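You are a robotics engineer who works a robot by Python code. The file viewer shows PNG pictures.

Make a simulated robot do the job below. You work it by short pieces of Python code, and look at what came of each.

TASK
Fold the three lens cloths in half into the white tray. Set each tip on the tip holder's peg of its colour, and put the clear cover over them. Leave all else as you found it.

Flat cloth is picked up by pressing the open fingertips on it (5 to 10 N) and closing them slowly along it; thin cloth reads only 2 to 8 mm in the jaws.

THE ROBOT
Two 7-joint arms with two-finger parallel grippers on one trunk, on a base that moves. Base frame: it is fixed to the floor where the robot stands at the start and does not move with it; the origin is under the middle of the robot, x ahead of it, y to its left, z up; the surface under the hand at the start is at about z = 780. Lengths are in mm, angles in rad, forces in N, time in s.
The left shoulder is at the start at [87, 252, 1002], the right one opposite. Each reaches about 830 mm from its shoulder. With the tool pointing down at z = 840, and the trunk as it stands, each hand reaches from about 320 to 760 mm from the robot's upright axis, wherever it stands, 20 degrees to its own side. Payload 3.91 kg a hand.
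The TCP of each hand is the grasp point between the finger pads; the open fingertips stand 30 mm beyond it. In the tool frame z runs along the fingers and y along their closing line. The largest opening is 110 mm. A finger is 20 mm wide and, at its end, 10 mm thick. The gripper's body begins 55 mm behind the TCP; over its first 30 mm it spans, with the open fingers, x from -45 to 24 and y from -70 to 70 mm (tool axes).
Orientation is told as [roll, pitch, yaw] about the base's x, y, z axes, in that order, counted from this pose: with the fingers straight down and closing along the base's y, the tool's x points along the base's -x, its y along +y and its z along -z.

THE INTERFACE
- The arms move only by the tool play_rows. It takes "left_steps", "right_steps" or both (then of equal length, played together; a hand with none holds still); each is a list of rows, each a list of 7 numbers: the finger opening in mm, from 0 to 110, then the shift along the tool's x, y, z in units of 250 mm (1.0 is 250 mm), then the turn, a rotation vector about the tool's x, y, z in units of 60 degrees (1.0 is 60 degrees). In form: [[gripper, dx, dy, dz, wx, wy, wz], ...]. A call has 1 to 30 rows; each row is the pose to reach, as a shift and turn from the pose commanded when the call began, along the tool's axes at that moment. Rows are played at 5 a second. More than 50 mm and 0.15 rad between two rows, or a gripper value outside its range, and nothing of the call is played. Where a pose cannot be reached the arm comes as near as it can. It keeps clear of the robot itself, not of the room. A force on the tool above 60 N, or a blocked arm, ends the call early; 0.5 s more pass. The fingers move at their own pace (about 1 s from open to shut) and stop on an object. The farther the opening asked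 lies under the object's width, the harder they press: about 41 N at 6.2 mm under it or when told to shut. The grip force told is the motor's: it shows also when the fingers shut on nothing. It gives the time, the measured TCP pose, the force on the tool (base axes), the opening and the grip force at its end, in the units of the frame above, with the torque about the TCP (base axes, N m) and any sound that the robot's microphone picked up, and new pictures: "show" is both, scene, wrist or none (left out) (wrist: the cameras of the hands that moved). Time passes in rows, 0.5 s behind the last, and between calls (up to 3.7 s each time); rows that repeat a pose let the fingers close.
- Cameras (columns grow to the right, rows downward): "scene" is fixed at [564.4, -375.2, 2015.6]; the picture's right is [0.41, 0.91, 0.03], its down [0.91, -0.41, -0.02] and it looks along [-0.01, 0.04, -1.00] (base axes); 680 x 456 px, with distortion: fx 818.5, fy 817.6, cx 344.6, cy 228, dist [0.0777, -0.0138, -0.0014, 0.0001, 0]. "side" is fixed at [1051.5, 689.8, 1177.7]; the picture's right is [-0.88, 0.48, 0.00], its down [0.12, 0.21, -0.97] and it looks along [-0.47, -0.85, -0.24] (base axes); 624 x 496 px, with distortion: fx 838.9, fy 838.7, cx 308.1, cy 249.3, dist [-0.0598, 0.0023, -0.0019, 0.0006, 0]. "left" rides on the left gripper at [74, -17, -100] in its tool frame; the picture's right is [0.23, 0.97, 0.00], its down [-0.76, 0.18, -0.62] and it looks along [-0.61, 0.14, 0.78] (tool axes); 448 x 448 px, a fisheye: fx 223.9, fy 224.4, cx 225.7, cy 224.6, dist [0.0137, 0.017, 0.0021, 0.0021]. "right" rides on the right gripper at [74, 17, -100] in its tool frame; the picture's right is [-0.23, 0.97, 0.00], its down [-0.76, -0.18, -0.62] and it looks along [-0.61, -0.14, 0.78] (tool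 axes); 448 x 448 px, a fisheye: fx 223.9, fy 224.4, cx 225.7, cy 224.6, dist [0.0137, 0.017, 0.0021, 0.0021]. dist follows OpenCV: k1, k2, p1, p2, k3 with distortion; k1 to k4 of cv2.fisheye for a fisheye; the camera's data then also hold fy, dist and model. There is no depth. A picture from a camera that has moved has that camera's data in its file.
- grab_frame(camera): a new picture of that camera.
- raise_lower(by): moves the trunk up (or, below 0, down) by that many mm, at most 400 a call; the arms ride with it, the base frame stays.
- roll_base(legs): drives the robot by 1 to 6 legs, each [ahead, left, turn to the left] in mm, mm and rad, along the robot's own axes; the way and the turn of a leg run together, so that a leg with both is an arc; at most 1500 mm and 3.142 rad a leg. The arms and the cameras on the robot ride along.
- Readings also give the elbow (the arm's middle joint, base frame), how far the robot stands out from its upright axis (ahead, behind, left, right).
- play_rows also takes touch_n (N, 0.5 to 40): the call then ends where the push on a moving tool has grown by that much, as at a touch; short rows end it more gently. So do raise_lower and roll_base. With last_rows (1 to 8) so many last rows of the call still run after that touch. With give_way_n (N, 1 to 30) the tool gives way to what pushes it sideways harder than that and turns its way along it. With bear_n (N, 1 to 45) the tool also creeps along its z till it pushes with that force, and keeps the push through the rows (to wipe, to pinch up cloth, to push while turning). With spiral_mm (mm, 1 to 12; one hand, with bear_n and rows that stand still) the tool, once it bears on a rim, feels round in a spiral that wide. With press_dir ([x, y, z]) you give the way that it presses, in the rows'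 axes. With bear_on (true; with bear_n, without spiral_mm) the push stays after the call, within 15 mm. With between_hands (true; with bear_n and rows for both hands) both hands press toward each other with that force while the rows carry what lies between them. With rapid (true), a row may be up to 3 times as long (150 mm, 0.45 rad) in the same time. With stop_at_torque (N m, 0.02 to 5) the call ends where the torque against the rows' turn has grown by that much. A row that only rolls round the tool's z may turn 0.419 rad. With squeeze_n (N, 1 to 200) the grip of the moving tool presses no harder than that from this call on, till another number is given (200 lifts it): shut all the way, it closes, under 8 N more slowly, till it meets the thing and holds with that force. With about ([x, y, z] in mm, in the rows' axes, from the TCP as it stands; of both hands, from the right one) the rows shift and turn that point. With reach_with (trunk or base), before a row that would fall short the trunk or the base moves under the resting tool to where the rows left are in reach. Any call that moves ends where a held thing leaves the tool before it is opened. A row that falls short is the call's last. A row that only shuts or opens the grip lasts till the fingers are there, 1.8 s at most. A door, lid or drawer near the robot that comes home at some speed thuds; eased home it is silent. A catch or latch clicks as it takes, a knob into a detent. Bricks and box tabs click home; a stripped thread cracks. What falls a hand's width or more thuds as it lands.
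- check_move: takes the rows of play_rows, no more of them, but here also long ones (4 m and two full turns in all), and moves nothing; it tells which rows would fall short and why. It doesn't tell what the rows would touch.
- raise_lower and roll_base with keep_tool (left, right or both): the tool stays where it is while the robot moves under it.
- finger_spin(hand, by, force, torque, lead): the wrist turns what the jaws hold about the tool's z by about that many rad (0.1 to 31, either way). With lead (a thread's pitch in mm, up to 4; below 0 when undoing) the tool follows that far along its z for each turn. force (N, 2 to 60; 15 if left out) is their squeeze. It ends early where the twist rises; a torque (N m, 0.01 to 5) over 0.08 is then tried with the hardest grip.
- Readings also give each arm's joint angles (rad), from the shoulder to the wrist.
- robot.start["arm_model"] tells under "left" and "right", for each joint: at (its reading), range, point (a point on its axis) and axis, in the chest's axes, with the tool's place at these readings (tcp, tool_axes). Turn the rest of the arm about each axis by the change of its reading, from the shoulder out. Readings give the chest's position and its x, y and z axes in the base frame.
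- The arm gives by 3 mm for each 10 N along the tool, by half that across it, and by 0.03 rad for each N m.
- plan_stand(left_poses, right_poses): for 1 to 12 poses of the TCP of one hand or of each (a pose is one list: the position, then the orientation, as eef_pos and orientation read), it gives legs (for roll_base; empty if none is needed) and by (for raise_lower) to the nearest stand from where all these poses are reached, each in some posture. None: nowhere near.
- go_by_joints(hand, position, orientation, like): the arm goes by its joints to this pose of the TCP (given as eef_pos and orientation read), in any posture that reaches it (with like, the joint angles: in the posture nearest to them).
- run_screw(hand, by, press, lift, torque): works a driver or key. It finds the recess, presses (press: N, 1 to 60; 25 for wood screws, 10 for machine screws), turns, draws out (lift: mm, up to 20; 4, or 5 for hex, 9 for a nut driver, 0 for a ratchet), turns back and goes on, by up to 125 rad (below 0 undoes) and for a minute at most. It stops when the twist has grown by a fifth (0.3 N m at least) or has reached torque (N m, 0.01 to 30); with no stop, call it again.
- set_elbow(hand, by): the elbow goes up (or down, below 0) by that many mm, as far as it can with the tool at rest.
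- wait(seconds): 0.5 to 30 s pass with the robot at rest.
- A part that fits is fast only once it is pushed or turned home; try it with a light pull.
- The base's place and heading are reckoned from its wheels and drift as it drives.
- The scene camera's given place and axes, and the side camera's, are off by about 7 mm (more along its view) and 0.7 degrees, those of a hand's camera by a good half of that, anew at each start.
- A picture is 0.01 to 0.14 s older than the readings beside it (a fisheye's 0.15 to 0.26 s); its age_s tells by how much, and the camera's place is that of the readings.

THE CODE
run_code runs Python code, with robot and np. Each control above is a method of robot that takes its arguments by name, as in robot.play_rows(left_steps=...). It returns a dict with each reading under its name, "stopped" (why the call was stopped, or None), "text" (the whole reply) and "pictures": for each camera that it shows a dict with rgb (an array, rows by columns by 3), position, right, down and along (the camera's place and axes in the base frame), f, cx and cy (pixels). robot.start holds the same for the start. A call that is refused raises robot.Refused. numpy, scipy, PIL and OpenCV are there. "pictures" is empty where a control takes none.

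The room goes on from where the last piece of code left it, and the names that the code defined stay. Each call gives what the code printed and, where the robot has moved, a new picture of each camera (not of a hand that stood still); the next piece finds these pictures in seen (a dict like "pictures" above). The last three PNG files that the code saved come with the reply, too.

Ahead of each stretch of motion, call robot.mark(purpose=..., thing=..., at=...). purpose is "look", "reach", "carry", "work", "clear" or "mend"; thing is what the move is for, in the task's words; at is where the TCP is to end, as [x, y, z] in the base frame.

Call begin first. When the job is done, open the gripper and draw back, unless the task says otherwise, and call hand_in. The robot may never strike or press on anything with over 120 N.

Request:
begin()

```text
The code runs in /workdir/runs/start0.
time_s: 0.0
left_eef_pos: [501.0, 15.0, 1029.4]
left_orientation: [-0.002, -0.005, 0.002]
left_force: [0.0, 0.0, 0.0]
left_ft_torque: [0.0, 0.0, 0.0]
left_finger_gap: 110.2
left_grasp_force: 0.1
left_joint angles: [2.677, 0.213, -1.571, 1.429, 2.025, -1.73, 1.255]
left_elbow: [381.0, 292.8, 1157.0]
right_eef_pos: [360.1, -422.8, 941.8]
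right_orientation: [0.0, 0.007, 0.004]
right_force: [0.0, 0.0, 0.0]
right_ft_torque: [0.0, 0.0, 0.0]
right_finger_gap: 110.2
right_grasp_force: 0.1
right_joint angles: [0.866, 1.803, 0.063, 2.187, 1.941, -1.693, 0.614]
right_elbow: [97.0, -574.9, 1085.1]
trunk travel left (down, up): [-261.0, 253.0]
robot x, y, heading: [2.1, 1.0, -0.0]
stands out: [540.0, 320.0, 350.0, 650.0]
chest position: [71.0, 0.1, 1013.8]
chest axes: [[0.8129, 0.0, -0.5824], [0.0, 1.0, 0.0], [0.5824, 0.0, 0.8129]]
at 0 s; pictures: scene, right, left, side
```

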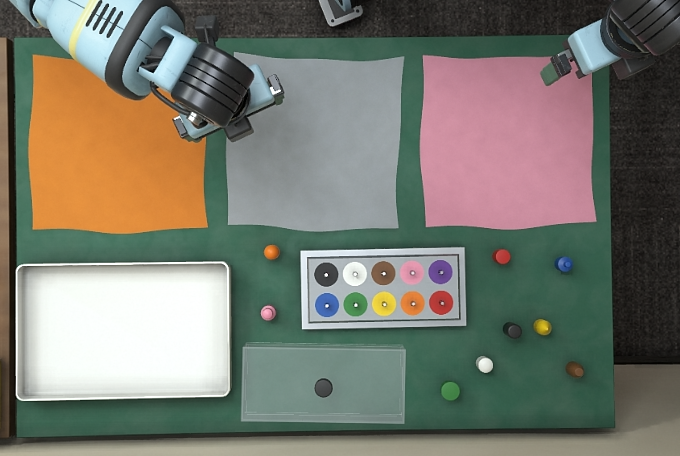

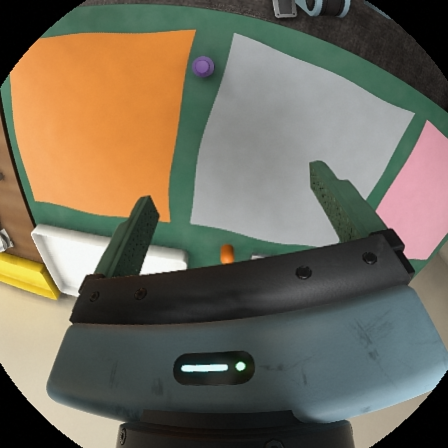

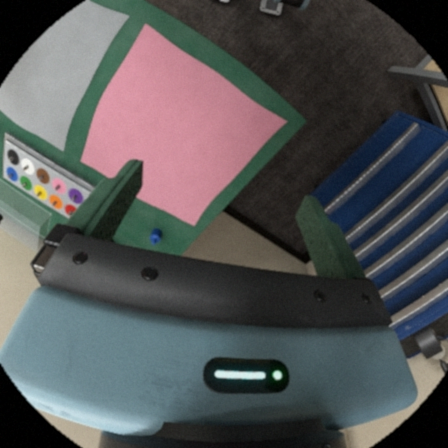

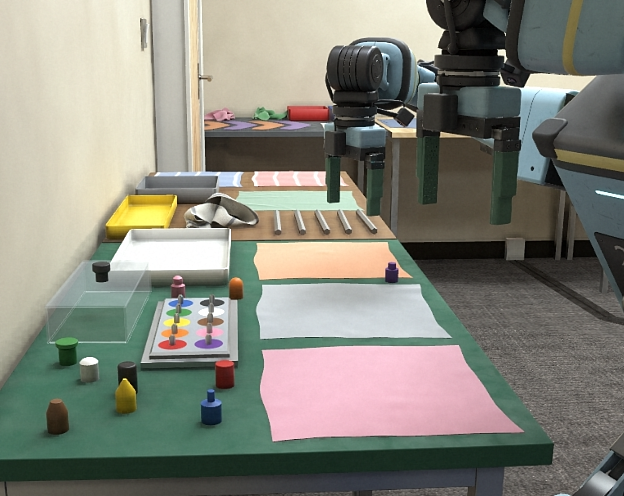

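```python
import numpy as np, cv2, os
from PIL import Image
print(robot.start.keys())
for k,v in robot.start.items():
    if k not in('pictures','text'): print(k,v)
for k,p in robot.start['pictures'].items():
    print(k,{a:(b if a!='rgb' else b.shape) for a,b in p.items()})
def save(img,name,scale=1,box=None):
    if box is not None:
        x0,y0,x1,y1=box; img=img[y0:y1,x0:x1]
    im=cv2.resize(img,None,fx=scale,fy=scale,interpolation=cv2.INTER_CUBIC)
    Image.fromarray(im).save(name)
P0=robot.start['pictures']
save(P0['scene']['rgb'],'a.png',2.2)
save(P0['side']['rgb'],'b.png',4,(0,220,320,480))
save(P0['scene']['rgb'],'c.png',4,(230,220,620,440))
print(os.getcwd())
```

```text
dict_keys(['stopped', 'text', 'time_s', 'left_eef_pos', 'left_orientation', 'left_force', 'left_ft_torque', 'left_finger_gap', 'left_grasp_force', 'left_joint angles', 'left_elbow', 'right_eef_pos', 'right_orientation', 'right_force', 'right_ft_torque', 'right_finger_gap', 'right_grasp_force', 'right_joint angles', 'right_elbow', 'trunk travel left (down, up)', 'robot x, y, heading', 'stands out', 'chest position', 'chest axes', 'pictures', 'arm_model'])
stopped None
time_s 0.0
left_eef_pos [501.0, 15.0, 1029.4]
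left_orientation [-0.002, -0.005, 0.002]
left_force [0.0, 0.0, 0.0]
left_ft_torque [0.0, 0.0, 0.0]
left_finger_gap 110.2
left_grasp_force 0.1
left_joint angles [2.677, 0.213, -1.571, 1.429, 2.025, -1.73, 1.255]
left_elbow [381.0, 292.8, 1157.0]
right_eef_pos [360.1, -422.8, 941.8]
right_orientation [0.0, 0.007, 0.004]
right_force [0.0, 0.0, 0.0]
right_ft_torque [0.0, 0.0, 0.0]
right_finger_gap 110.2
right_grasp_force 0.1
right_joint angles [0.866, 1.803, 0.063, 2.187, 1.941, -1.693, 0.614]
right_elbow [97.0, -574.9, 1085.1]
trunk travel left (down, up) [-261.0, 253.0]
robot x, y, heading [2.1, 1.0, -0.0]
stands out [540.0, 320.0, 350.0, 650.0]
chest position [71.0, 0.1, 1013.8]
chest axes [[0.8129, 0.0, -0.5824], [0.0, 1.0, 0.0], [0.5824, 0.0, 0.8129]]
arm_model {'left': {'at': [2.67786, 0.21293, -1.57132, 1.42908, 2.02511, -1.73032, 1.25419], 'range': [[-1.15192, 2.96706], [-0.40143, 2.56563], [-2.56563, 2.56563], [0.03491, 2.51327], [-2.86234, 2.86234], [-2.00713, 2.00713], [-3.00197, 3.00197]], 'point': [[20.0, 182.0, 0.0], [20.0, 252.0, 0.0], [63.7, 273.1, 87.3], [168.4, 293.0, 296.6], [196.3, 211.2, 352.2], [228.8, 15.3, 417.0], [261.1, 15.2, 372.5]], 'axis': [[0.0, -1.0, 0.0], [-0.8944, 0.0, 0.4474], [-0.4373, -0.2112, -0.8742], [0.8943, 0.0006, -0.4475], [-0.1558, 0.9378, -0.3102], [-0.7694, -0.3122, -0.5573], [-0.5868, 0.0009, 0.8097]], 'slides': [False, False, False, False, False, False, False], 'tcp': [340.3, 15.1, 263.2], 'tool_axes': [[-0.8097, -0.0009, -0.5868], [-0.0002, 1.0, -0.0013], [0.5868, -0.0009, -0.8097]]}, 'right': {'at': [0.86551, 1.80223, 0.06301, 2.18672, 1.93993, -1.69297, 0.61418], 'range': [[-1.15192, 2.96706], [-0.40143, 2.56563], [-2.56563, 2.56563], [0.03491, 2.51327], [-2.86234, 2.86234], [-2.00713, 2.00713], [-3.00197, 3.00197]], 'point':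 [[20.0, -182.0, 0.0], [20.0, -252.0, 0.0], [2.6, -349.2, 14.8], [-20.1, -575.5, 73.5], [44.1, -542.6, 146.7], [167.5, -422.7, 265.1], [199.3, -422.7, 220.2]], 'axis': [[0.0, -1.0, 0.0], [-0.6482, 0.0, -0.7614], [-0.1747, -0.9733, 0.1487], [-0.7805, 0.229, 0.5817], [0.5909, 0.5741, 0.5668], [0.4721, -0.8158, 0.3342], [0.5773, -0.0005, -0.8165]], 'slides': [False, False, False, False, False, False, False], 'tcp': [277.2, -422.8, 110.0], 'tool_axes': [[-0.8165, -0.0026, -0.5773], [-0.0019, 1.0, -0.0019], [0.5773, -0.0005, -0.8165]]}}
scene {'position': array([ 564.4, -375.2, 2015.6]), 'right': array([0.4139, 0.9098, 0.0304]), 'down': array([ 0.9103, -0.4133, -0.0224]), 'along': array([-0.0078,  0.037 , -0.9993]), 'f': 818.5, 'cx': 344.6, 'cy': 228.0, 'fy': 817.6, 'dist': array([ 0.0777, -0.0138, -0.0014,  0.0001,  0.    ]), 'model': 'radial', 'age_s': 0.038, 'rgb': (456, 680, 3)}
right {'position': array([ 287.4, -406.5, 1042.6]), 'right': array([ 0.2255,  0.9742, -0.0021]), 'down': array([ 0.7662, -0.1761,  0.618 ]), 'along': array([ 0.6017, -0.141 , -0.7862]), 'f': 223.9, 'cx': 225.7, 'cy': 224.6, 'fy': 224.4, 'dist': array([0.0137, 0.017 , 0.0021, 0.0021]), 'model': 'fisheye', 'age_s': 0.247, 'rgb': (448, 448, 3)}
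left {'position': array([ 4.2670e+02, -7.0000e-01,  1.1303e+03]), 'right': array([-0.2273,  0.9738, -0.0021]), 'down': array([0.7586, 0.1785, 0.6266]), 'along': array([ 0.6106,  0.1408, -0.7794]), 'f': 223.9, 'cx': 225.7, 'cy': 224.6, 'fy': 224.4, 'dist': array([0.0137, 0.017 , 0.0021, 0.0021]), 'model': 'fisheye', 'age_s': 0.178, 'rgb': (448, 448, 3)}
side {'position': array([1051.5,  689.8, 1177.7]), 'right': array([-0.8763,  0.4818,  0.    ]), 'down': array([ 0.1169,  0.2126, -0.9701]), 'along': array([-0.4674, -0.8501, -0.2427]), 'f': 838.9, 'cx': 308.1, 'cy': 249.3, 'fy': 838.7, 'dist': array([-0.0598,  0.0023, -0.0019,  0.0006,  0.    ]), 'model': 'radial', 'age_s': 0.049, 'rgb': (496, 624, 3)}
/workdir/runs/start0
at 0 s; pictures: a.png, b.png, c.png
```

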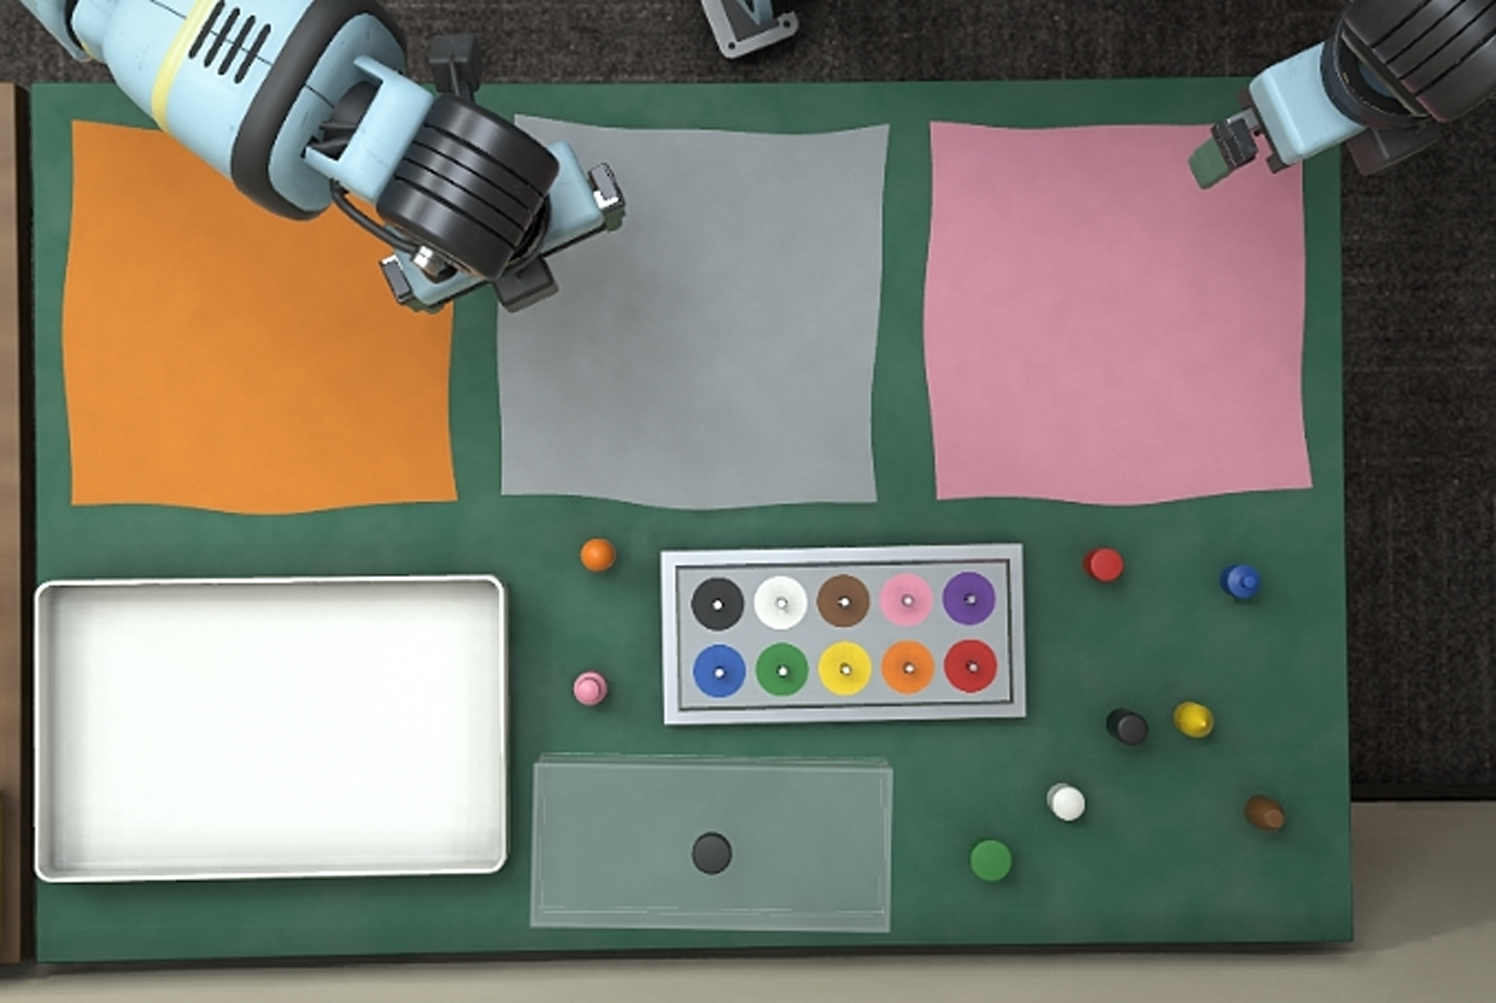

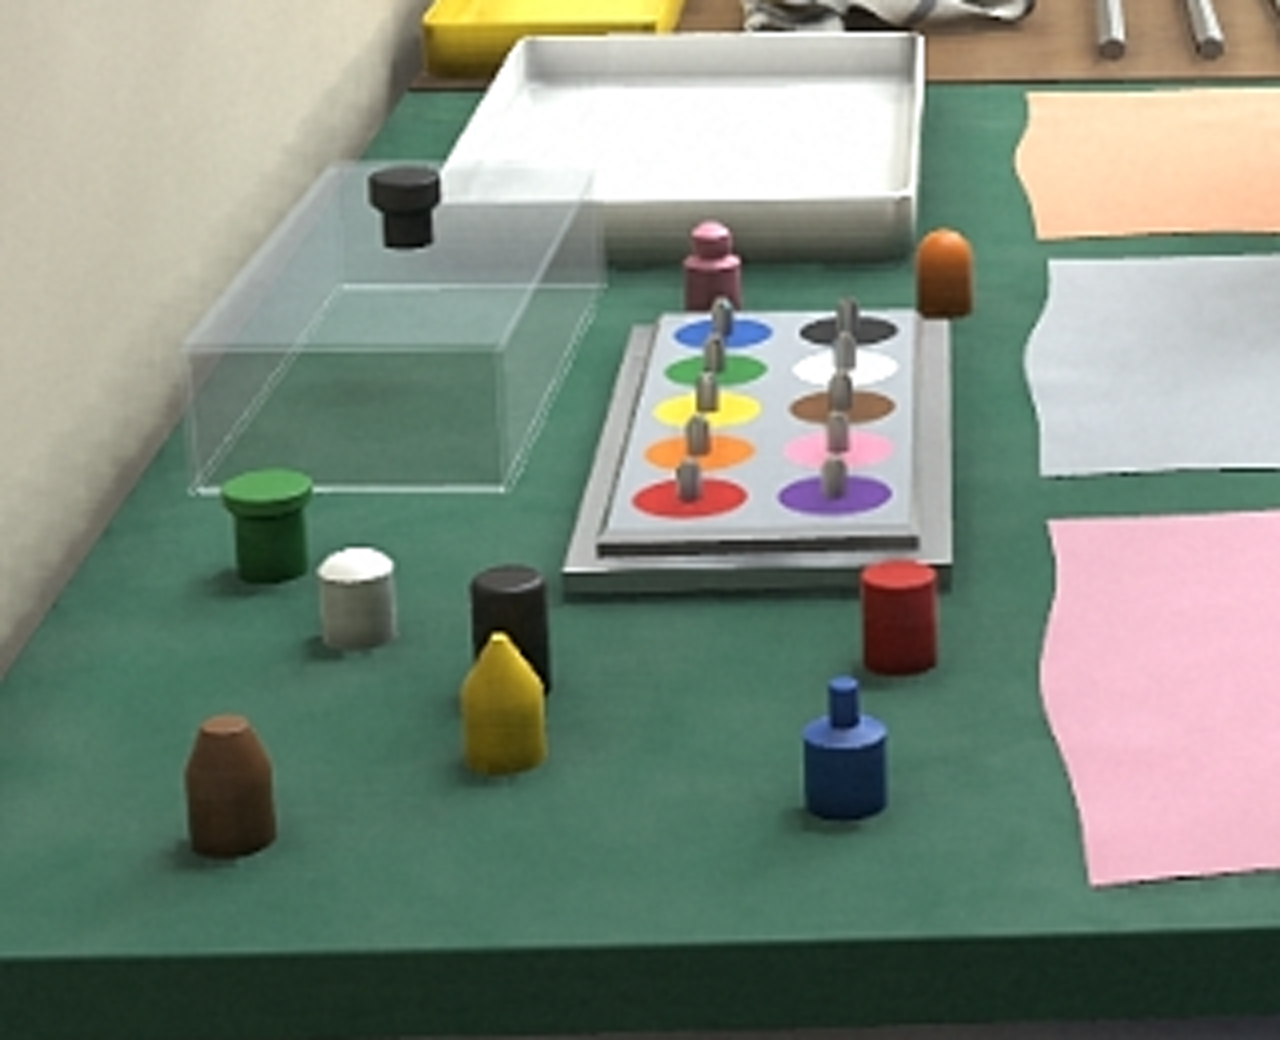

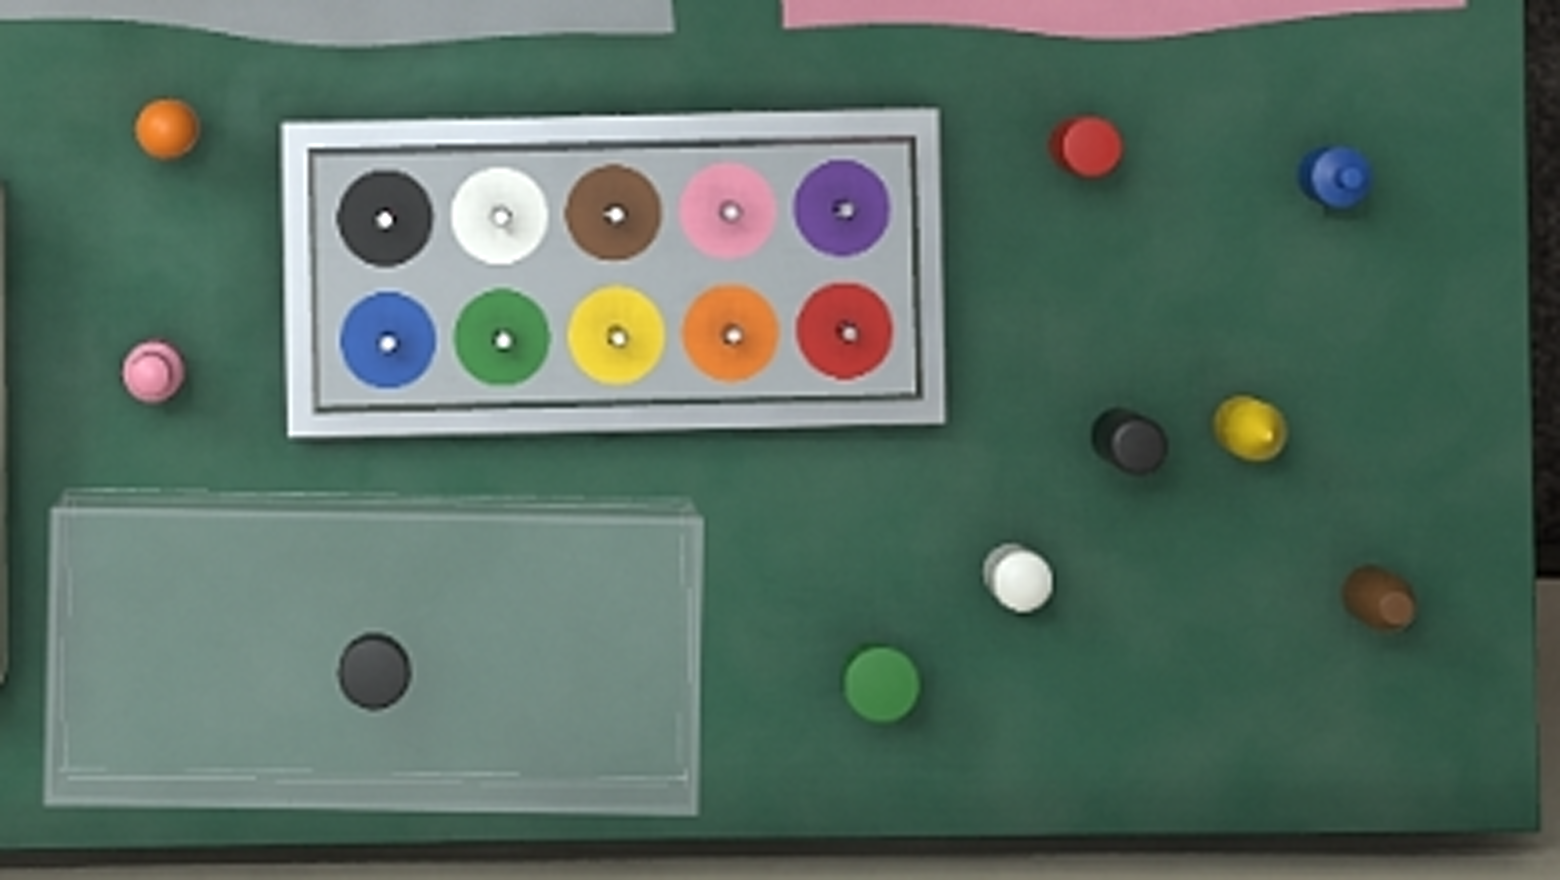

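```python
from scipy.spatial.transform import Rotation as Rot
from scipy.optimize import least_squares
np.set_printoptions(precision=1,suppress=True,linewidth=150)
def Kmat(c): return np.array([[c['f'],0,c['cx']],[0,c['fy'],c['cy']],[0,0,1.]])
def Rcam(c):
    M=np.array([c['right'],c['down'],c['along']],float).T
    U,_,Vt=np.linalg.svd(M); return U@Vt
def ray(c,px):
    px=np.array(px,float).reshape(-1,1,2)
    if c['model']=='fisheye':
        n=cv2.fisheye.undistortPoints(px,Kmat(c),np.array(c['dist'],float).reshape(4,1))
    else:
        n=cv2.undistortPoints(px,Kmat(c),np.array(c['dist'],float))
    n=n.reshape(-1,2); d=np.c_[n,np.ones(len(n))]@Rcam(c).T
    return d/np.linalg.norm(d,axis=1,keepdims=True)
def onz(c,px,z):
    d=ray(c,px); p=np.array(c['position'],float)
    t=(z-p[2])/d[:,2]; r=p+d*t[:,None]
    return r[0] if np.ndim(px)==1 else r
def proj(c,X):
    X0=np.array(X,float); X=X0.reshape(-1,3); q=(X-np.array(c['position']))@Rcam(c)
    if c['model']=='fisheye':
        r=np.hypot(q[:,0],q[:,1]); th=np.arctan2(r,q[:,2]); k=c['dist']
        td=th*(1+k[0]*th**2+k[1]*th**4+k[2]*th**6+k[3]*th**8)
        o=np.c_[c['cx']+c['f']*td*q[:,0]/np.maximum(r,1e-9),c['cy']+c['fy']*td*q[:,1]/np.maximum(r,1e-9)]
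    else:
        o,_=cv2.projectPoints(q.reshape(-1,1,3),np.zeros(3),np.zeros(3),Kmat(c),np.array(c['dist'],float)); o=o.reshape(-1,2)
    return o[0] if X0.ndim==1 else o
def tri(obs):
    A=np.zeros((3,3)); b=np.zeros(3)
    for c,px in obs:
        d=ray(c,px)[0]; M=np.eye(3)-np.outer(d,d); A+=M; b+=M@np.array(c['position'])
    X=np.linalg.solve(A,b)
    res=[np.linalg.norm(np.cross(X-np.array(c['position']),ray(c,px)[0])) for c,px in obs]
    return X,np.array(res)
S=P0['scene'];D=P0['side'];L=P0['left'];R_=P0['right']
def pa(x,y): return ((x+.5)/2.2-.5,(y+.5)/2.2-.5)
def pb(x,y): return ((x+.5)/4-.5,(y+.5)/4-.5+220)
def pc(x,y): return ((x+.5)/4-.5+230,(y+.5)/4-.5+220)
for n,a,b in [('pink c',pa(1312,488),pb(1091,884)),('pink c2',pa(937,499),pb(1048,521)),('grey',pa(877,501),pb(1042,475)),('grey2',pa(502,493),pb(1049,261)),('or',pa(457,498),pb(1037,239)),('or2',pa(72,504),pb(1028,93)),
  ('blue top',pc(1350,178),pb(843,682)),('yellow top',pc(1268,435),pb(499,636)),('brown top',pc(1396,607),pb(225,724)),('green top',pc(882,685),pb(267,484)),('red',pc(1092,147),pb(898,573)),('black',pc(1138,445),pb(508,579)),
  ('white',pc(1023,581),pb(357,556)),('knob',pc(374,673),pb(404,175)),('pinktip',pc(152,374),pb(711,224)),('orange',pc(166,128),pb(945,231)),
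  ('peg red',pc(849,333),pb(688,464)),('peg purple',pc(846,210),pb(834,462)),('peg blue',pc(388,343),pb(722,299)),('peg black',pc(385,219),pb(847,299)),
  ('hold c1',pc(945,423),pb(563,571)),('hold c2',pc(939,109),pb(952,567)),('plat1',pc(916,394),pb(607,529)),
  ('tray1',pa(503,576),pb(918,197)),('tray2',pa(37,582),pb(922,34)),('tray3',pa(37,880),pb(522,38)),('cover1',pc(703,517),pb(500,349)),('cover2',pc(698,814),pb(187,348))]:
    print(n,*tri([(S,a),(D,b)]))
```

```text
pink c [709.9  13.3 793.2] [8.8 8.8]
pink c2 [ 609.9 -221.5  792. ] [7.5 7.5]
grey [ 594.1 -259.4  792.7] [7.3 7.3]
grey2 [ 482.8 -488.   791.7] [5.9 5.9]
or [ 473.8 -516.9  792.5] [6.4 6.4]
or2 [ 371.  -747.8  793.6] [3.9 3.9]
blue top [745.  -60.8 825.8] [8.3 8.3]
yellow top [ 816.8 -126.9  827.9] [7.8 7.8]
brown top [ 893.1 -109.9  825. ] [7.8 7.8]
green top [ 841.3 -291.2  821.3] [6.9 6.9]
red [ 696.1 -140.1  818.9] [7.8 7.8]
black [ 801.  -171.   825.5] [7.8 7.8]
white [ 829.6 -228.4  817.6] [7.3 7.3]
knob [ 751.8 -454.1  869.4] [6.2 6.2]
pinktip [ 626.8 -485.6  827. ] [6. 6.]
orange [ 547.5 -444.8  824. ] [5.8 5.8]
peg red [ 720.4 -249.4  821. ] [7.2 7.2]
peg purple [ 678.9 -231.8  820.4] [7.1 7.1]
peg blue [ 652.7 -403.8  823. ] [6.3 6.3]
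peg black [ 611.4 -386.4  821.8] [6.5 6.5]
hold c1 [ 768.1 -228.7  801.6] [7.4 7.4]
hold c2 [ 661.2 -182.3  799.5] [7.4 7.4]
plat1 [ 752.2 -234.9  810.1] [7. 7.]
tray1 [ 533.6 -506.5  820.7] [4.2 4.2]
tray2 [ 412.6 -779.9  821.1] [3.8 3.8]
tray3 [ 589.  -856.2  822.7] [4.4 4.4]
cover1 [ 755.9 -326.5  841.7] [7.2 7.2]
cover2 [ 848.6 -371.1  843.3] [5.1 5.1]
at 0 s; pictures: none, as the robot has not moved
```

```python
save(R_['rgb'],'a.png',3.2,(0,0,448,320))
save(L['rgb'],'b.png',4,(0,0,320,280))
save(D['rgb'],'c.png',4,(230,220,580,480))
```

```text
at 0 s; pictures: a.png, b.png, c.png
```

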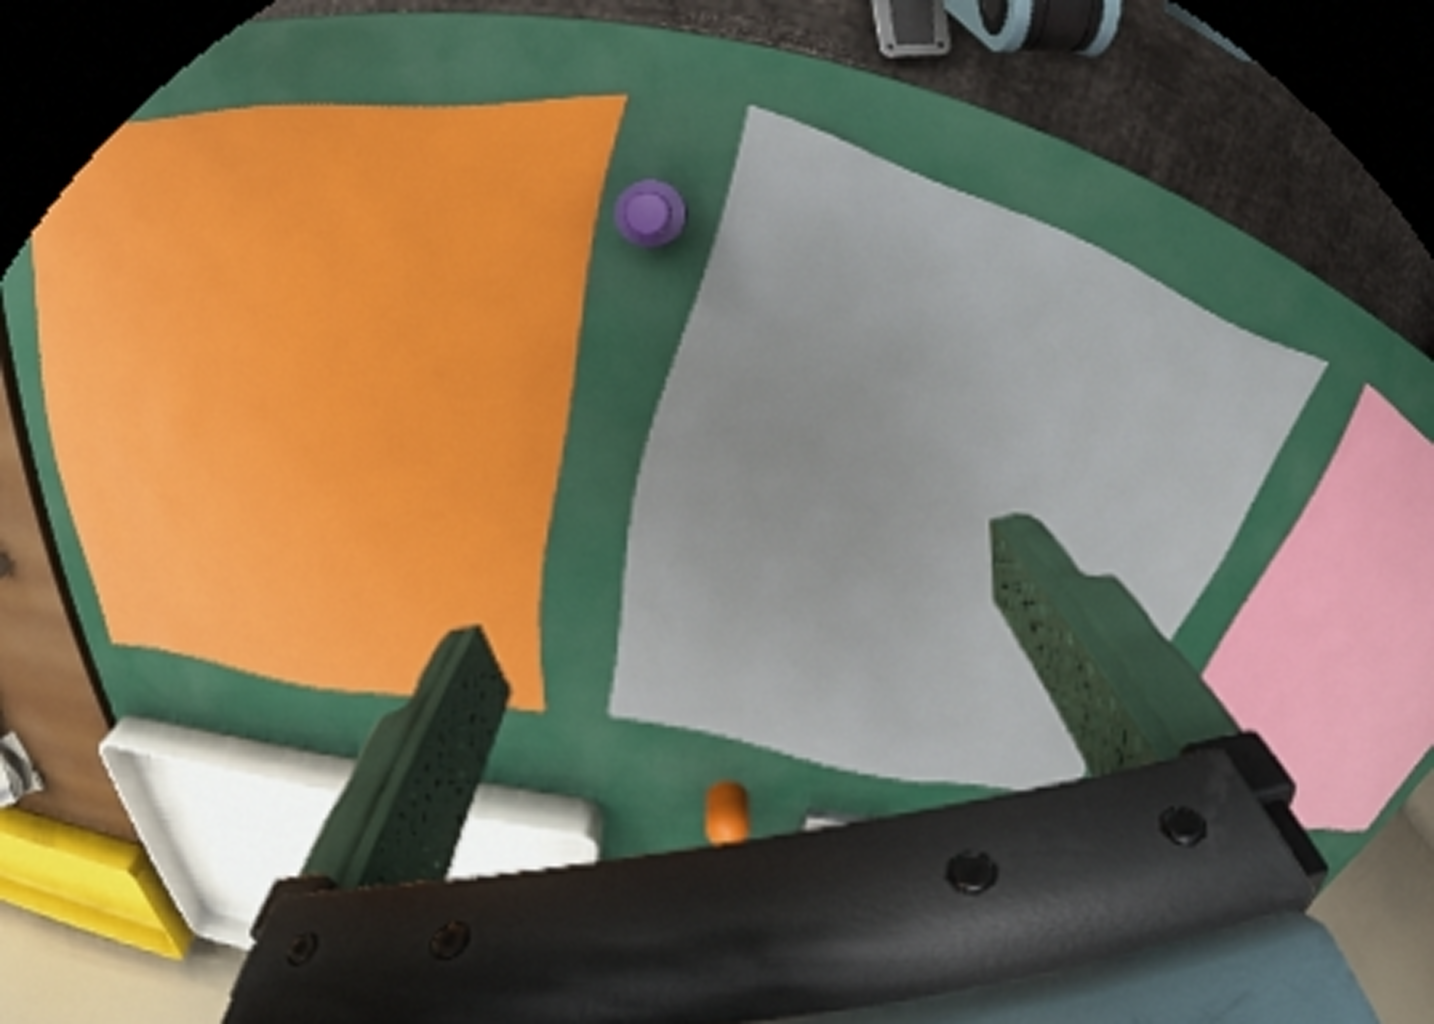

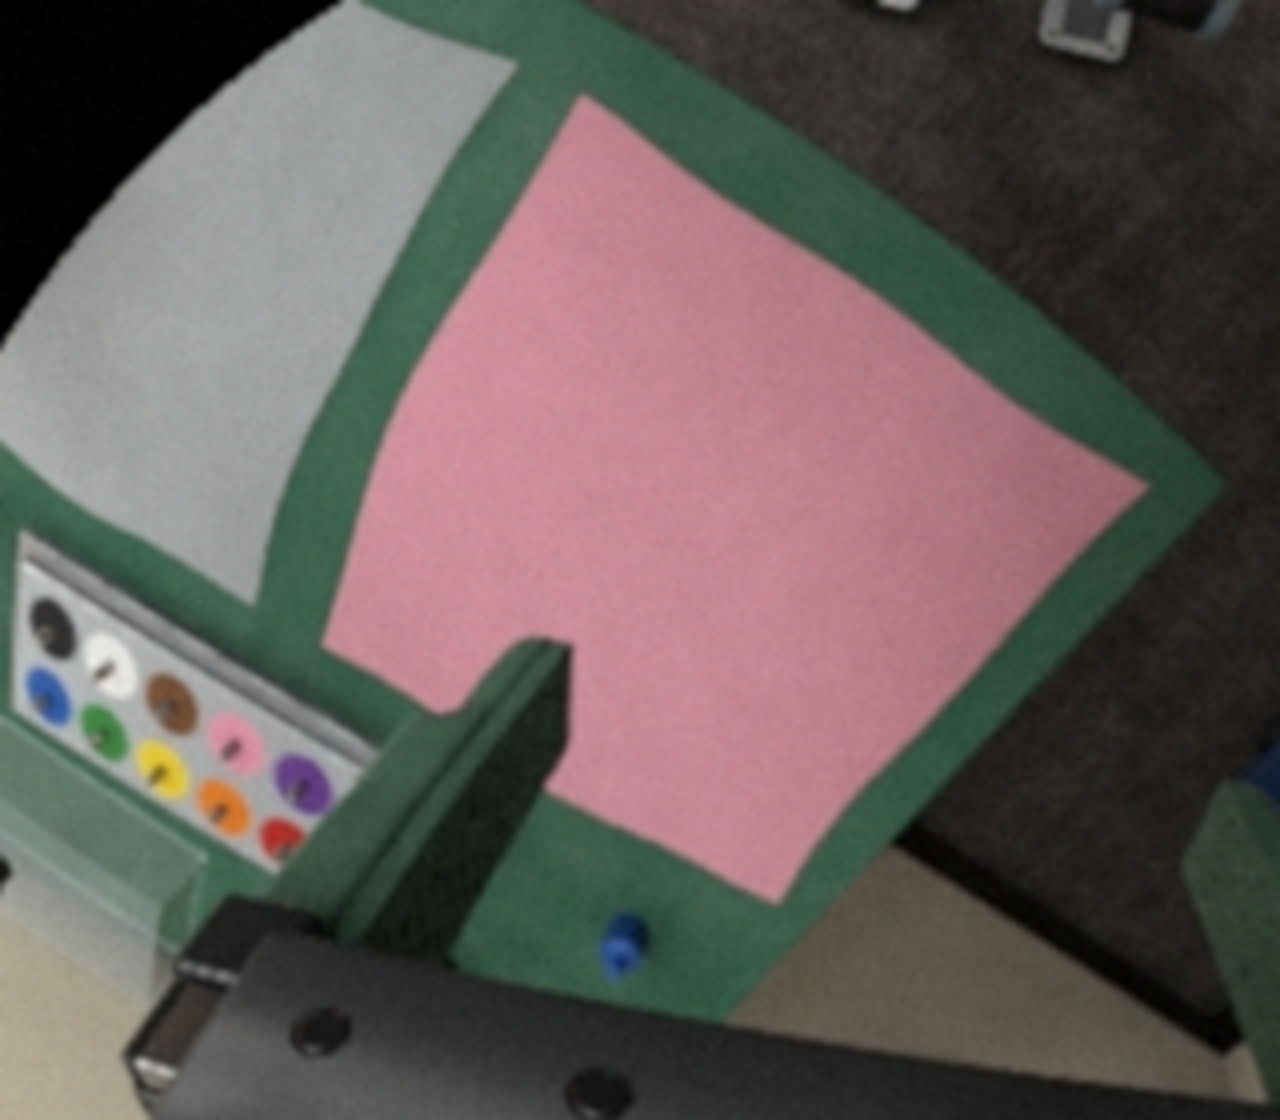

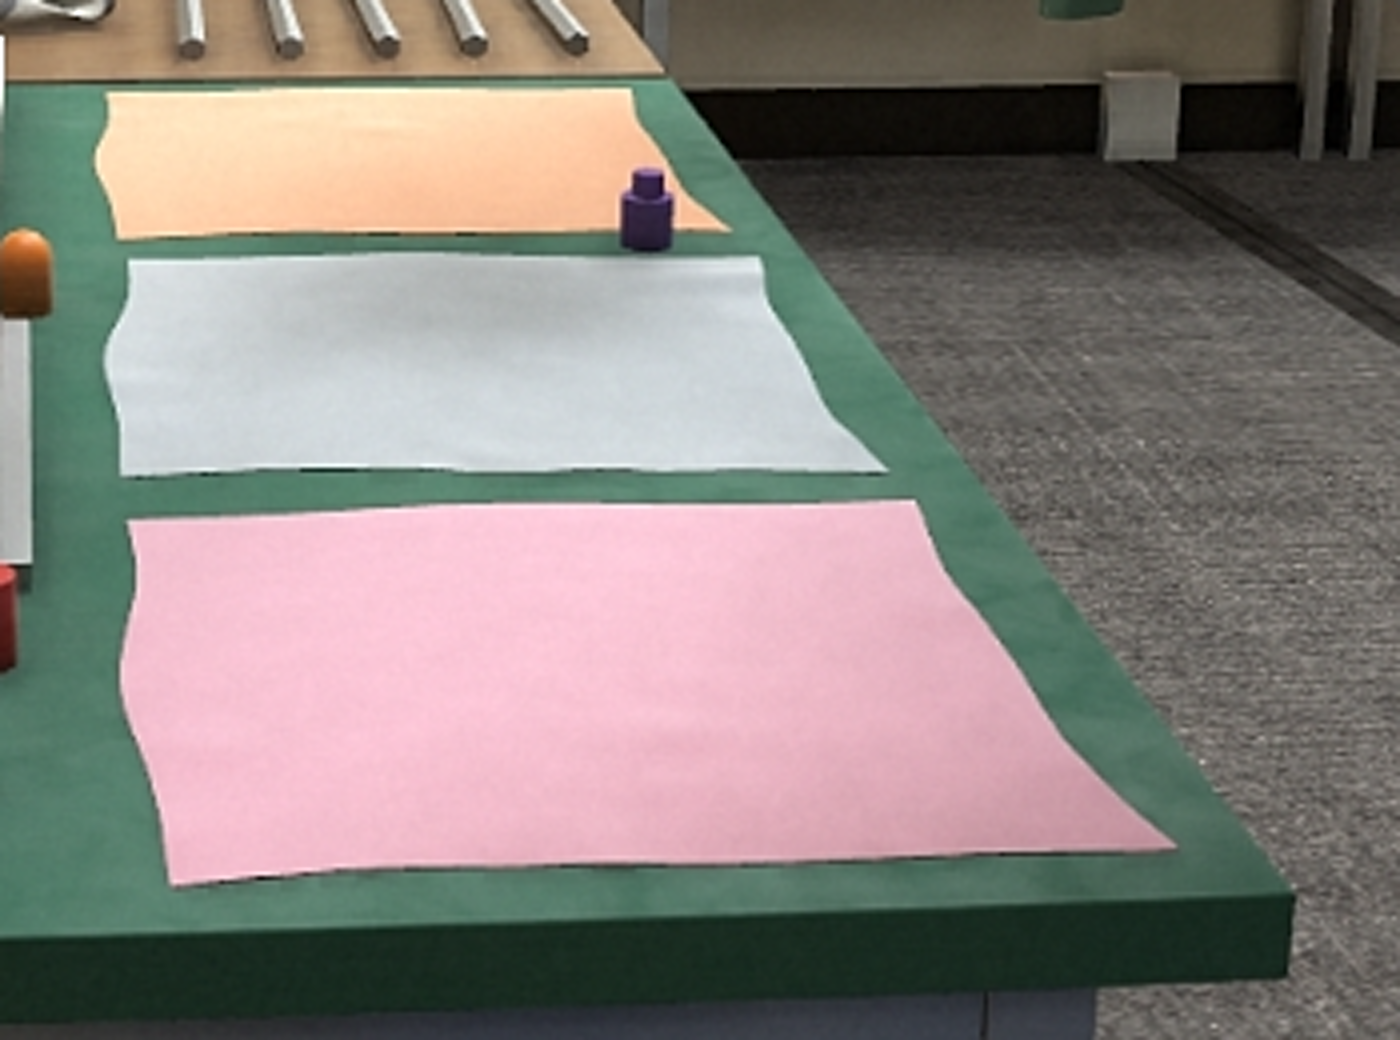

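```python
def mk(s,x0,y0): return lambda x,y:((x+.5)/s-.5+x0,(y+.5)/s-.5+y0)
pr=mk(3.2,0,0); pl=mk(4,0,0); pd=mk(4,230,220)
obs=[]  # (camkey, name, px)
cams={'S':S,'D':D,'L0':L,'R0':R_}
def add(ck,f,**k):
    for n,p in k.items(): obs.append((ck,n,f(*p)))
add('S',pa,O00=(72,120),O01=(72,505),O11=(457,499),G00=(515,114),G10=(890,124),G01=(502,493),G11=(877,501),P00=(931,121),P01=(937,499),P11=(1312,488))
add('R0',pr,O10=(628,95),O01=(112,642),O11=(545,711),G00=(749,104),G10=(1330,362),G01=(609,714),P00=(1366,382),P11=(1369,829),purple=(649,213))
add('L0',pl,G10=(519,64),G11=(256,607),P00=(583,92),P10=(1152,486),P01=(321,645),P11=(779,906),T10=(1226,482),blue=(621,966),
    d_black=(53,628),d_white=(110,665),d_brown=(171,704),d_pink=(237,744),d_purple=(303,784),d_blue=(48,697),d_green=(104,732),d_yellow=(162,770),d_orange=(223,807))
add('D',pd,O00=(631,90),O10=(732,232),O01=(107,93),O11=(117,239),G00=(761,257),G10=(890,471),G01=(129,260),G11=(121,475),P00=(917,501),P10=(1178,848),P01=(127,520),P11=(171,885),T10=(1295,895),purple=(648,173))
add('S',pc,blue=(1350,178),yellow=(1268,435),brown=(1396,607),green=(882,685),red=(1092,147),black=(1138,445),white=(1023,581),knob=(374,673),pink=(152,374),orange=(166,128),
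    d_black=(385,218),d_white=(499,215.5),d_brown=(613.5,213),d_pink=(728,210.5),d_purple=(842,208),d_blue=(388,339.5),d_green=(502,337),d_yellow=(616,335),d_orange=(730,332.5),d_red=(844,330),
    p_red=(849,333),p_purple=(846,210),p_blue=(388,343),p_black=(385,219),H11=(945,423),H10=(939,109),C10=(703,517),C11=(698,814),C00=(52,508),C01=(45,804))
add('D',pb,blue=(843,682),yellow=(499,636),brown=(225,724),green=(267,484),red=(898,573),black=(508,579),white=(357,556),knob=(404,175),pink=(711,224),orange=(945,231),
    d_black=(849,330),d_white=(846,367.5),d_brown=(843,407),d_pink=(839,449),d_purple=(835,494),d_blue=(723,332),d_green=(715.5,370),d_yellow=(707.5,409.5),d_orange=(699,452),d_red=(690,497),
    p_red=(688,464),p_purple=(834,462),p_blue=(722,299),p_black=(847,299),H11=(563,571),H10=(952,567),C10=(500,349),C11=(187,348),C00=(594,165),C01=(335,165))
add('S',pa,Y10=(507,573),Y00=(34,580),Y01=(35,883))
add('D',pb,Y10=(919,197),Y00=(924,33),Y01=(520,36))
def adj(c,p,local=False):
    c=dict(c); R=Rcam(c)
    if local: R2=R@Rot.from_rotvec(p[3:]).as_matrix(); c['position']=np.array(c['position'])+R@p[:3]
    else: R2=Rot.from_rotvec(p[3:]).as_matrix()@R; c['position']=np.array(c['position'])+p[:3]
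    c['right'],c['down'],c['along']=R2.T
    return c
names=sorted({n for _,n,_ in obs})
X0={n:tri([(cams[c],p) for c,m,p in obs if m==n])[0] for n in names}
ck=list(cams)
def unpack(x):
    cs={k:adj(cams[k],x[6*i:6*i+6]*np.array([1,1,1,.001,.001,.001]),True) for i,k in enumerate(ck)}
    X=dict(zip(names,x[6*len(ck)+2:].reshape(-1,3)))
    return cs,X,x[6*len(ck)],x[6*len(ck)+1]
def res(x):
    cs,X,zt,zd=unpack(x); r=[]
    for k in ck:
        o=[(n,p) for c,n,p in obs if c==k]
        r+=list(((proj(cs[k],[X[n] for n,p in o])-np.array([p for n,p in o]))/0.4).ravel())
    for i,k in enumerate(ck):
        s=[4,4,7,7,7,7] if k in 'SD' else [3,3,3,5,5,5]
        r+=list(x[6*i:6*i+6]/np.array(s))
    for n in names:
        if n[0] in 'OGP': r.append((X[n][2]-zt-1.5)/0.7)
        if n[0]=='T': r.append((X[n][2]-zt)/0.3)
        if n[:2]=='d_': r.append((X[n][2]-zd)/0.2)
    r.append((zt-780)/4)
    return np.array(r)
x0=np.r_[np.zeros(6*len(ck)),780,800,np.array([X0[n] for n in names]).ravel()]
sol=least_squares(res,x0,loss='soft_l1')
cs,X,zt,zd=unpack(sol.x)
print(sol.x[:24].reshape(-1,6),zt,zd,np.std(sol.fun))
for n in names: print(n,X[n],[ (c,np.round(proj(cs[c],X[n])-p,1).tolist()) for c,m,p in obs if m==n])
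```

```text
[[ -1.2   2.9  -4.9  -6.4 -11.4  10.3]
 [  1.8   4.4   2.3  -0.3   0.1  -6.3]
 [ -0.4  -2.6   0.5   4.1   1.4   0.3]
 [  1.8   2.7  -1.8  -6.3  -0.6   1.7]] 780.3593226586091 799.0008744154 0.5984610718586153
C00 [ 652.4 -555.5  831. ] [('S', [0.0, 0.6]), ('D', [0.9, 0.0])]
C01 [ 746.2 -601.5  831.6] [('S', [-0.0, -0.4]), ('D', [-0.5, -0.0])]
C10 [ 755.3 -343.8  830.8] [('S', [0.0, 0.4]), ('D', [0.3, 0.0])]
C11 [ 848.6 -390.   831.7] [('S', [-0.1, -1.4]), ('D', [-0.7, -0.1])]
G00 [ 246.6 -386.8  781.9] [('S', [-0.0, 0.1]), ('R0', [0.1, -0.2]), ('D', [-0.2, 0.0])]
G01 [ 478.2 -504.9  781.5] [('S', [-0.0, 0.1]), ('R0', [0.0, 0.2]), ('D', [0.3, -0.1])]
G10 [ 360.9 -155.4  782.3] [('S', [0.5, 0.1]), ('R0', [-0.3, -0.1]), ('L0', [-0.0, -0.2]), ('D', [-0.0, 0.0])]
G11 [ 592.5 -273.8  782.1] [('S', [0.2, 0.4]), ('L0', [-0.3, -0.4]), ('D', [0.1, 0.1])]
H10 [ 660.1 -196.6  788.8] [('S', [-0.0, -0.2]), ('D', [-0.2, 0.0])]
H11 [ 767.9 -245.2  790. ] [('S', [-0.0, -0.0]), ('D', [-0.0, -0.0])]
O00 [ 127.6 -659.2  781.7] [('S', [0.0, -0.1]), ('D', [-0.2, -0.1])]
O01 [ 363.5 -769.7  782. ] [('S', [-0.1, -0.1]), ('R0', [0.2, 0.1]), ('D', [-0.0, 0.1])]
O10 [ 233.9 -424.3  781.7] [('R0', [0.0, 0.0]), ('D', [0.0, -0.1])]
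O11 [ 469.2 -534.5  781.7] [('S', [-0.0, 0.2]), ('R0', [0.0, 0.1]), ('D', [0.5, -0.0])]
P00 [ 370.4 -129.4  781.8] [('S', [-0.0, 0.0]), ('R0', [0.2, -0.3]), ('L0', [0.0, 0.0]), ('D', [-0.3, -0.0])]
P01 [ 608.5 -236.1  781.9] [('S', [-0.1, 0.3]), ('L0', [0.4, -0.2]), ('D', [0.1, -0.1])]
P10 [473.  107.1 782.5] [('L0', [-0.5, 0.1]), ('D', [0.2, 0.2])]
P11 [710.2   0.9 782.1] [('S', [0.2, -0.2]), ('R0', [-0.8, 0.8]), ('L0', [0.1, -0.7]), ('D', [-0.0, 0.0])]
T10 [461.8 137.4 780.2] [('L0', [0.2, 0.0]), ('D', [-0.1, -0.2])]
Y00 [ 403.2 -803.6  809.9] [('S', [0.0, 0.1]), ('D', [0.1, 0.0])]
Y01 [ 584.4 -884.5  810.8] [('S', [-0.0, -0.0]), ('D', [-0.1, -0.0])]
Y10 [ 529.7 -521.2  810.8] [('S', [-0.0, -0.3]), ('D', [-0.4, -0.0])]
black [ 801.4 -187.1  814.3] [('S', [0.0, 0.1]), ('D', [0.1, 0.0])]
blue [745.1 -74.6 814.8] [('L0', [-1.6, 1.2]), ('S', [0.0, -0.1]), ('D', [0.1, 0.2])]
brown [ 894.8 -126.8  813. ] [('S', [-0.0, -0.0]), ('D', [-0.0, -0.0])]
d_black [ 608.7 -402.8  799. ] [('L0', [-0.2, 0.2]), ('S', [-0.0, -0.1]), ('D', [-0.0, 0.2])]
d_blue [ 650.5 -421.2  799. ] [('L0', [0.0, -0.0]), ('S', [-0.1, 0.1]), ('D', [0.1, 0.3])]
d_brown [ 643.1 -324.9  799. ] [('L0', [0.2, 0.0]), ('S', [-0.1, -0.1]), ('D', [-0.1, -0.1])]
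d_green [ 667.6 -382.2  799. ] [('L0', [-0.0, 0.1]), ('S', [-0.0, 0.1]), ('D', [0.1, -0.0])]
d_orange [ 702.1 -304.5  799. ] [('L0', [0.2, 0.0]), ('S', [-0.0, 0.0]), ('D', [0.0, -0.1])]
d_pink [ 660.5 -285.7  799. ] [('L0', [-0.1, -0.0]), ('S', [0.1, -0.1]), ('D', [-0.0, -0.0])]
d_purple [ 677.7 -247.   799. ] [('L0', [0.2, 0.0]), ('S', [-0.1, -0.0]), ('D', [-0.0, -0.0])]
d_red [ 719.3 -265.5  799. ] [('S', [0.0, 0.0]), ('D', [0.0, -0.0])]
d_white [ 625.9 -364.   799. ] [('L0', [0.1, 0.1]), ('S', [-0.1, -0.1]), ('D', [-0.0, -0.1])]
d_yellow [ 685.  -343.4  799. ] [('L0', [0.1, -0.1]), ('S', [-0.0, 0.1]), ('D', [0.0, -0.1])]
green [ 841.7 -309.5  809.5] [('S', [-0.0, -0.1]), ('D', [-0.1, -0.0])]
knob [ 750.8 -473.1  858.6] [('S', [0.0, 0.2]), ('D', [0.2, 0.0])]
orange [ 544.2 -461.4  813.6] [('S', [-0.0, -0.1]), ('D', [-0.1, 0.0])]
p_black [ 609.  -402.9  811.2] [('S', [0.0, 0.1]), ('D', [0.1, 0.0])]
p_blue [ 650.6 -421.1  812.1] [('S', [-0.0, -0.0]), ('D', [-0.0, -0.0])]
p_purple [ 677.9 -246.9  809.8] [('S', [-0.0, -0.1]), ('D', [-0.1, -0.0])]
p_red [ 719.6 -265.3  810.2] [('S', [0.0, 0.0]), ('D', [0.0, 0.0])]
pink [ 624.1 -504.   816.1] [('S', [0.0, 0.1]), ('D', [0.1, 0.0])]
purple [ 277.4 -425.3  812.6] [('R0', [0.0, -0.0]), ('D', [-0.0, -0.0])]
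red [ 695.6 -154.3  808.4] [('S', [-0.0, -0.0]), ('D', [-0.0, -0.0])]
white [ 830.2 -245.7  805.9] [('S', [-0.0, -0.0]), ('D', [-0.0, -0.0])]
yellow [ 817.4 -142.7  816.6] [('S', [-0.0, -0.1]), ('D', [-0.0, -0.0])]
at 0 s; pictures: none, as the robot has not moved
```

```python
Sc,Dc=cs['S'],cs['D']
e=onz(Sc,[pa(35,84),pa(1250,78),pa(37,961),pa(1353,940)],780); print(e)
d=e[1]-e[0]; print(np.degrees(np.arctan2(d[1],d[0]))-90)
TH=np.radians(-24.2)
A=np.array([np.cos(TH),np.sin(TH),0]); Lf=np.array([-np.sin(TH),np.cos(TH),0]); Z=np.array([0,0,1.])
RT=np.c_[A,Lf,Z]
def tb(p): return np.array(p)@RT
def bs(p): return np.array(p)@RT.T
print(tb(e))
for n in names: print(n,tb(X[n]))
print('wall base',tb(onz(Sc,pa(1420,800),0)),tb(onz(Sc,pa(1420,800),100)),tb(tri([(Sc,pa(1420,800)),(cs['L0'],pl(1000,905))])[0]))
Q=tri([(Sc,pa(724,56)),(cs['R0'],pr(881,56)),(cs['L0'],pl(1042,42))]);print('bracket',Q,tb(Q[0]))
Q=tri([(Sc,pa(797,32)),(cs['R0'],pr(948,54)),(cs['L0'],pl(1122,60))]);print('bracket',Q,tb(Q[0]))
def topview(c,z,a0=330,a1=980,l0=-620,l1=360,s=1.5):
    aa,ll=np.meshgrid(np.arange(a0,a1,1/s),np.arange(l0,l1,1/s),indexing='ij')
    Pp=bs(np.stack([aa,ll,np.full_like(aa,z)],-1).reshape(-1,3))
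    uv=proj(c,Pp).reshape(aa.shape+(2,)).astype(np.float32)
    return cv2.remap(c['rgb'],uv[...,0],uv[...,1],cv2.INTER_CUBIC)
def grid(im,a0,l0,s,step=50):
    im=im.copy();h,w=im.shape[:2]
    for a in range(int(np.ceil(a0/step))*step,int(a0+h/s),step):
        y=int(round((a-a0)*s)); cv2.line(im,(0,y),(12,y),(255,255,0),1); cv2.putText(im,str(a),(14,y+4),0,.4,(255,255,0),1)
        for l in range(int(np.ceil(l0/step))*step,int(l0+w/s),step):
            x=int(round((l-l0)*s)); cv2.drawMarker(im,(x,y),(255,0,0),cv2.MARKER_CROSS,5,1)
    for l in range(int(np.ceil(l0/step))*step,int(l0+w/s),step):
        x=int(round((l-l0)*s)); cv2.line(im,(x,0),(x,12),(255,255,0),1); cv2.putText(im,str(l),(x-14,24),0,.4,(255,255,0),1)
    return im
Image.fromarray(grid(topview(Sc,782),330,-620,1.5)).save('a.png')
save(D['rgb'],'b.png',2.2)
```

```text
[[  95.4 -671.6  780. ]
 [ 436.6   82.   780. ]
 [ 632.9 -917.3  780. ]
 [1001.1 -107.1  780. ]]
-24.36417229976837
[[ 362.3 -573.4  780. ]
 [ 364.6  253.8  780. ]
 [ 953.3 -577.3  780. ]
 [ 957.1  312.7  780. ]]
C00 [ 822.8 -239.3  831. ]
C01 [ 927.2 -242.8  831.6]
C10 [829.9  -4.  830.8]
C11 [933.9  -7.9 831.7]
G00 [ 383.5 -251.7  781.9]
G01 [ 643.1 -264.5  781.5]
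G10 [392.9   6.2 782.3]
G11 [652.7  -6.9 782.1]
H10 [682.7  91.2 788.8]
H11 [800.9  91.1 790. ]
O00 [ 386.7 -549.   781.7]
O01 [ 647.1 -553.   782. ]
O10 [ 387.3 -291.2  781.7]
O11 [ 647.1 -295.2  781.7]
P00 [390.9  33.8 781.8]
P01 [651.8  34.1 781.9]
P10 [387.5 291.5 782.5]
P11 [647.4 291.9 782.1]
T10 [364.9 314.6 780.2]
Y00 [ 697.2 -567.7  809.9]
Y01 [ 895.6 -567.2  810.8]
Y10 [ 696.8 -258.2  810.8]
black [807.7 157.9 814.3]
blue [710.2 237.4 814.8]
brown [868.1 251.1 813. ]
d_black [ 720.3 -117.9  799. ]
d_blue [ 765.9 -117.5  799. ]
d_brown [719.8 -32.7 799. ]
d_green [765.6 -75.  799. ]
d_orange [765.2  10.1 799. ]
d_pink [719.6  10.2 799. ]
d_purple [719.4  52.5 799. ]
d_red [764.9  52.7 799. ]
d_white [720.1 -75.5 799. ]
d_yellow [765.6 -32.4 799. ]
green [894.6  62.7 809.5]
knob [ 878.8 -123.7  858.6]
orange [ 685.5 -197.8  813.6]
p_black [ 720.6 -117.8  811.2]
p_blue [ 766.  -117.4  812.1]
p_purple [719.5  52.7 809.8]
p_red [765.2  53.  810.2]
pink [ 775.8 -203.9  816.1]
purple [ 427.4 -274.2  812.6]
red [697.7 144.4 808.4]
white [857.9 116.2 805.9]
yellow [804.1 204.9 816.6]
wall base [982.5 658.2   0. ] [967.1 620.1 100. ] [918.2 643.5 219.8]
bracket (array([-104.8,   37.1, -799.8]), array([100.4,  35.1,  97.7])) [-110.8   -9.2 -799.8]
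bracket (array([ -28.3,  118.4, -499. ]), array([107.6,  29. , 124.1])) [ -74.4   96.4 -499. ]
at 0 s; pictures: a.png, b.png
```

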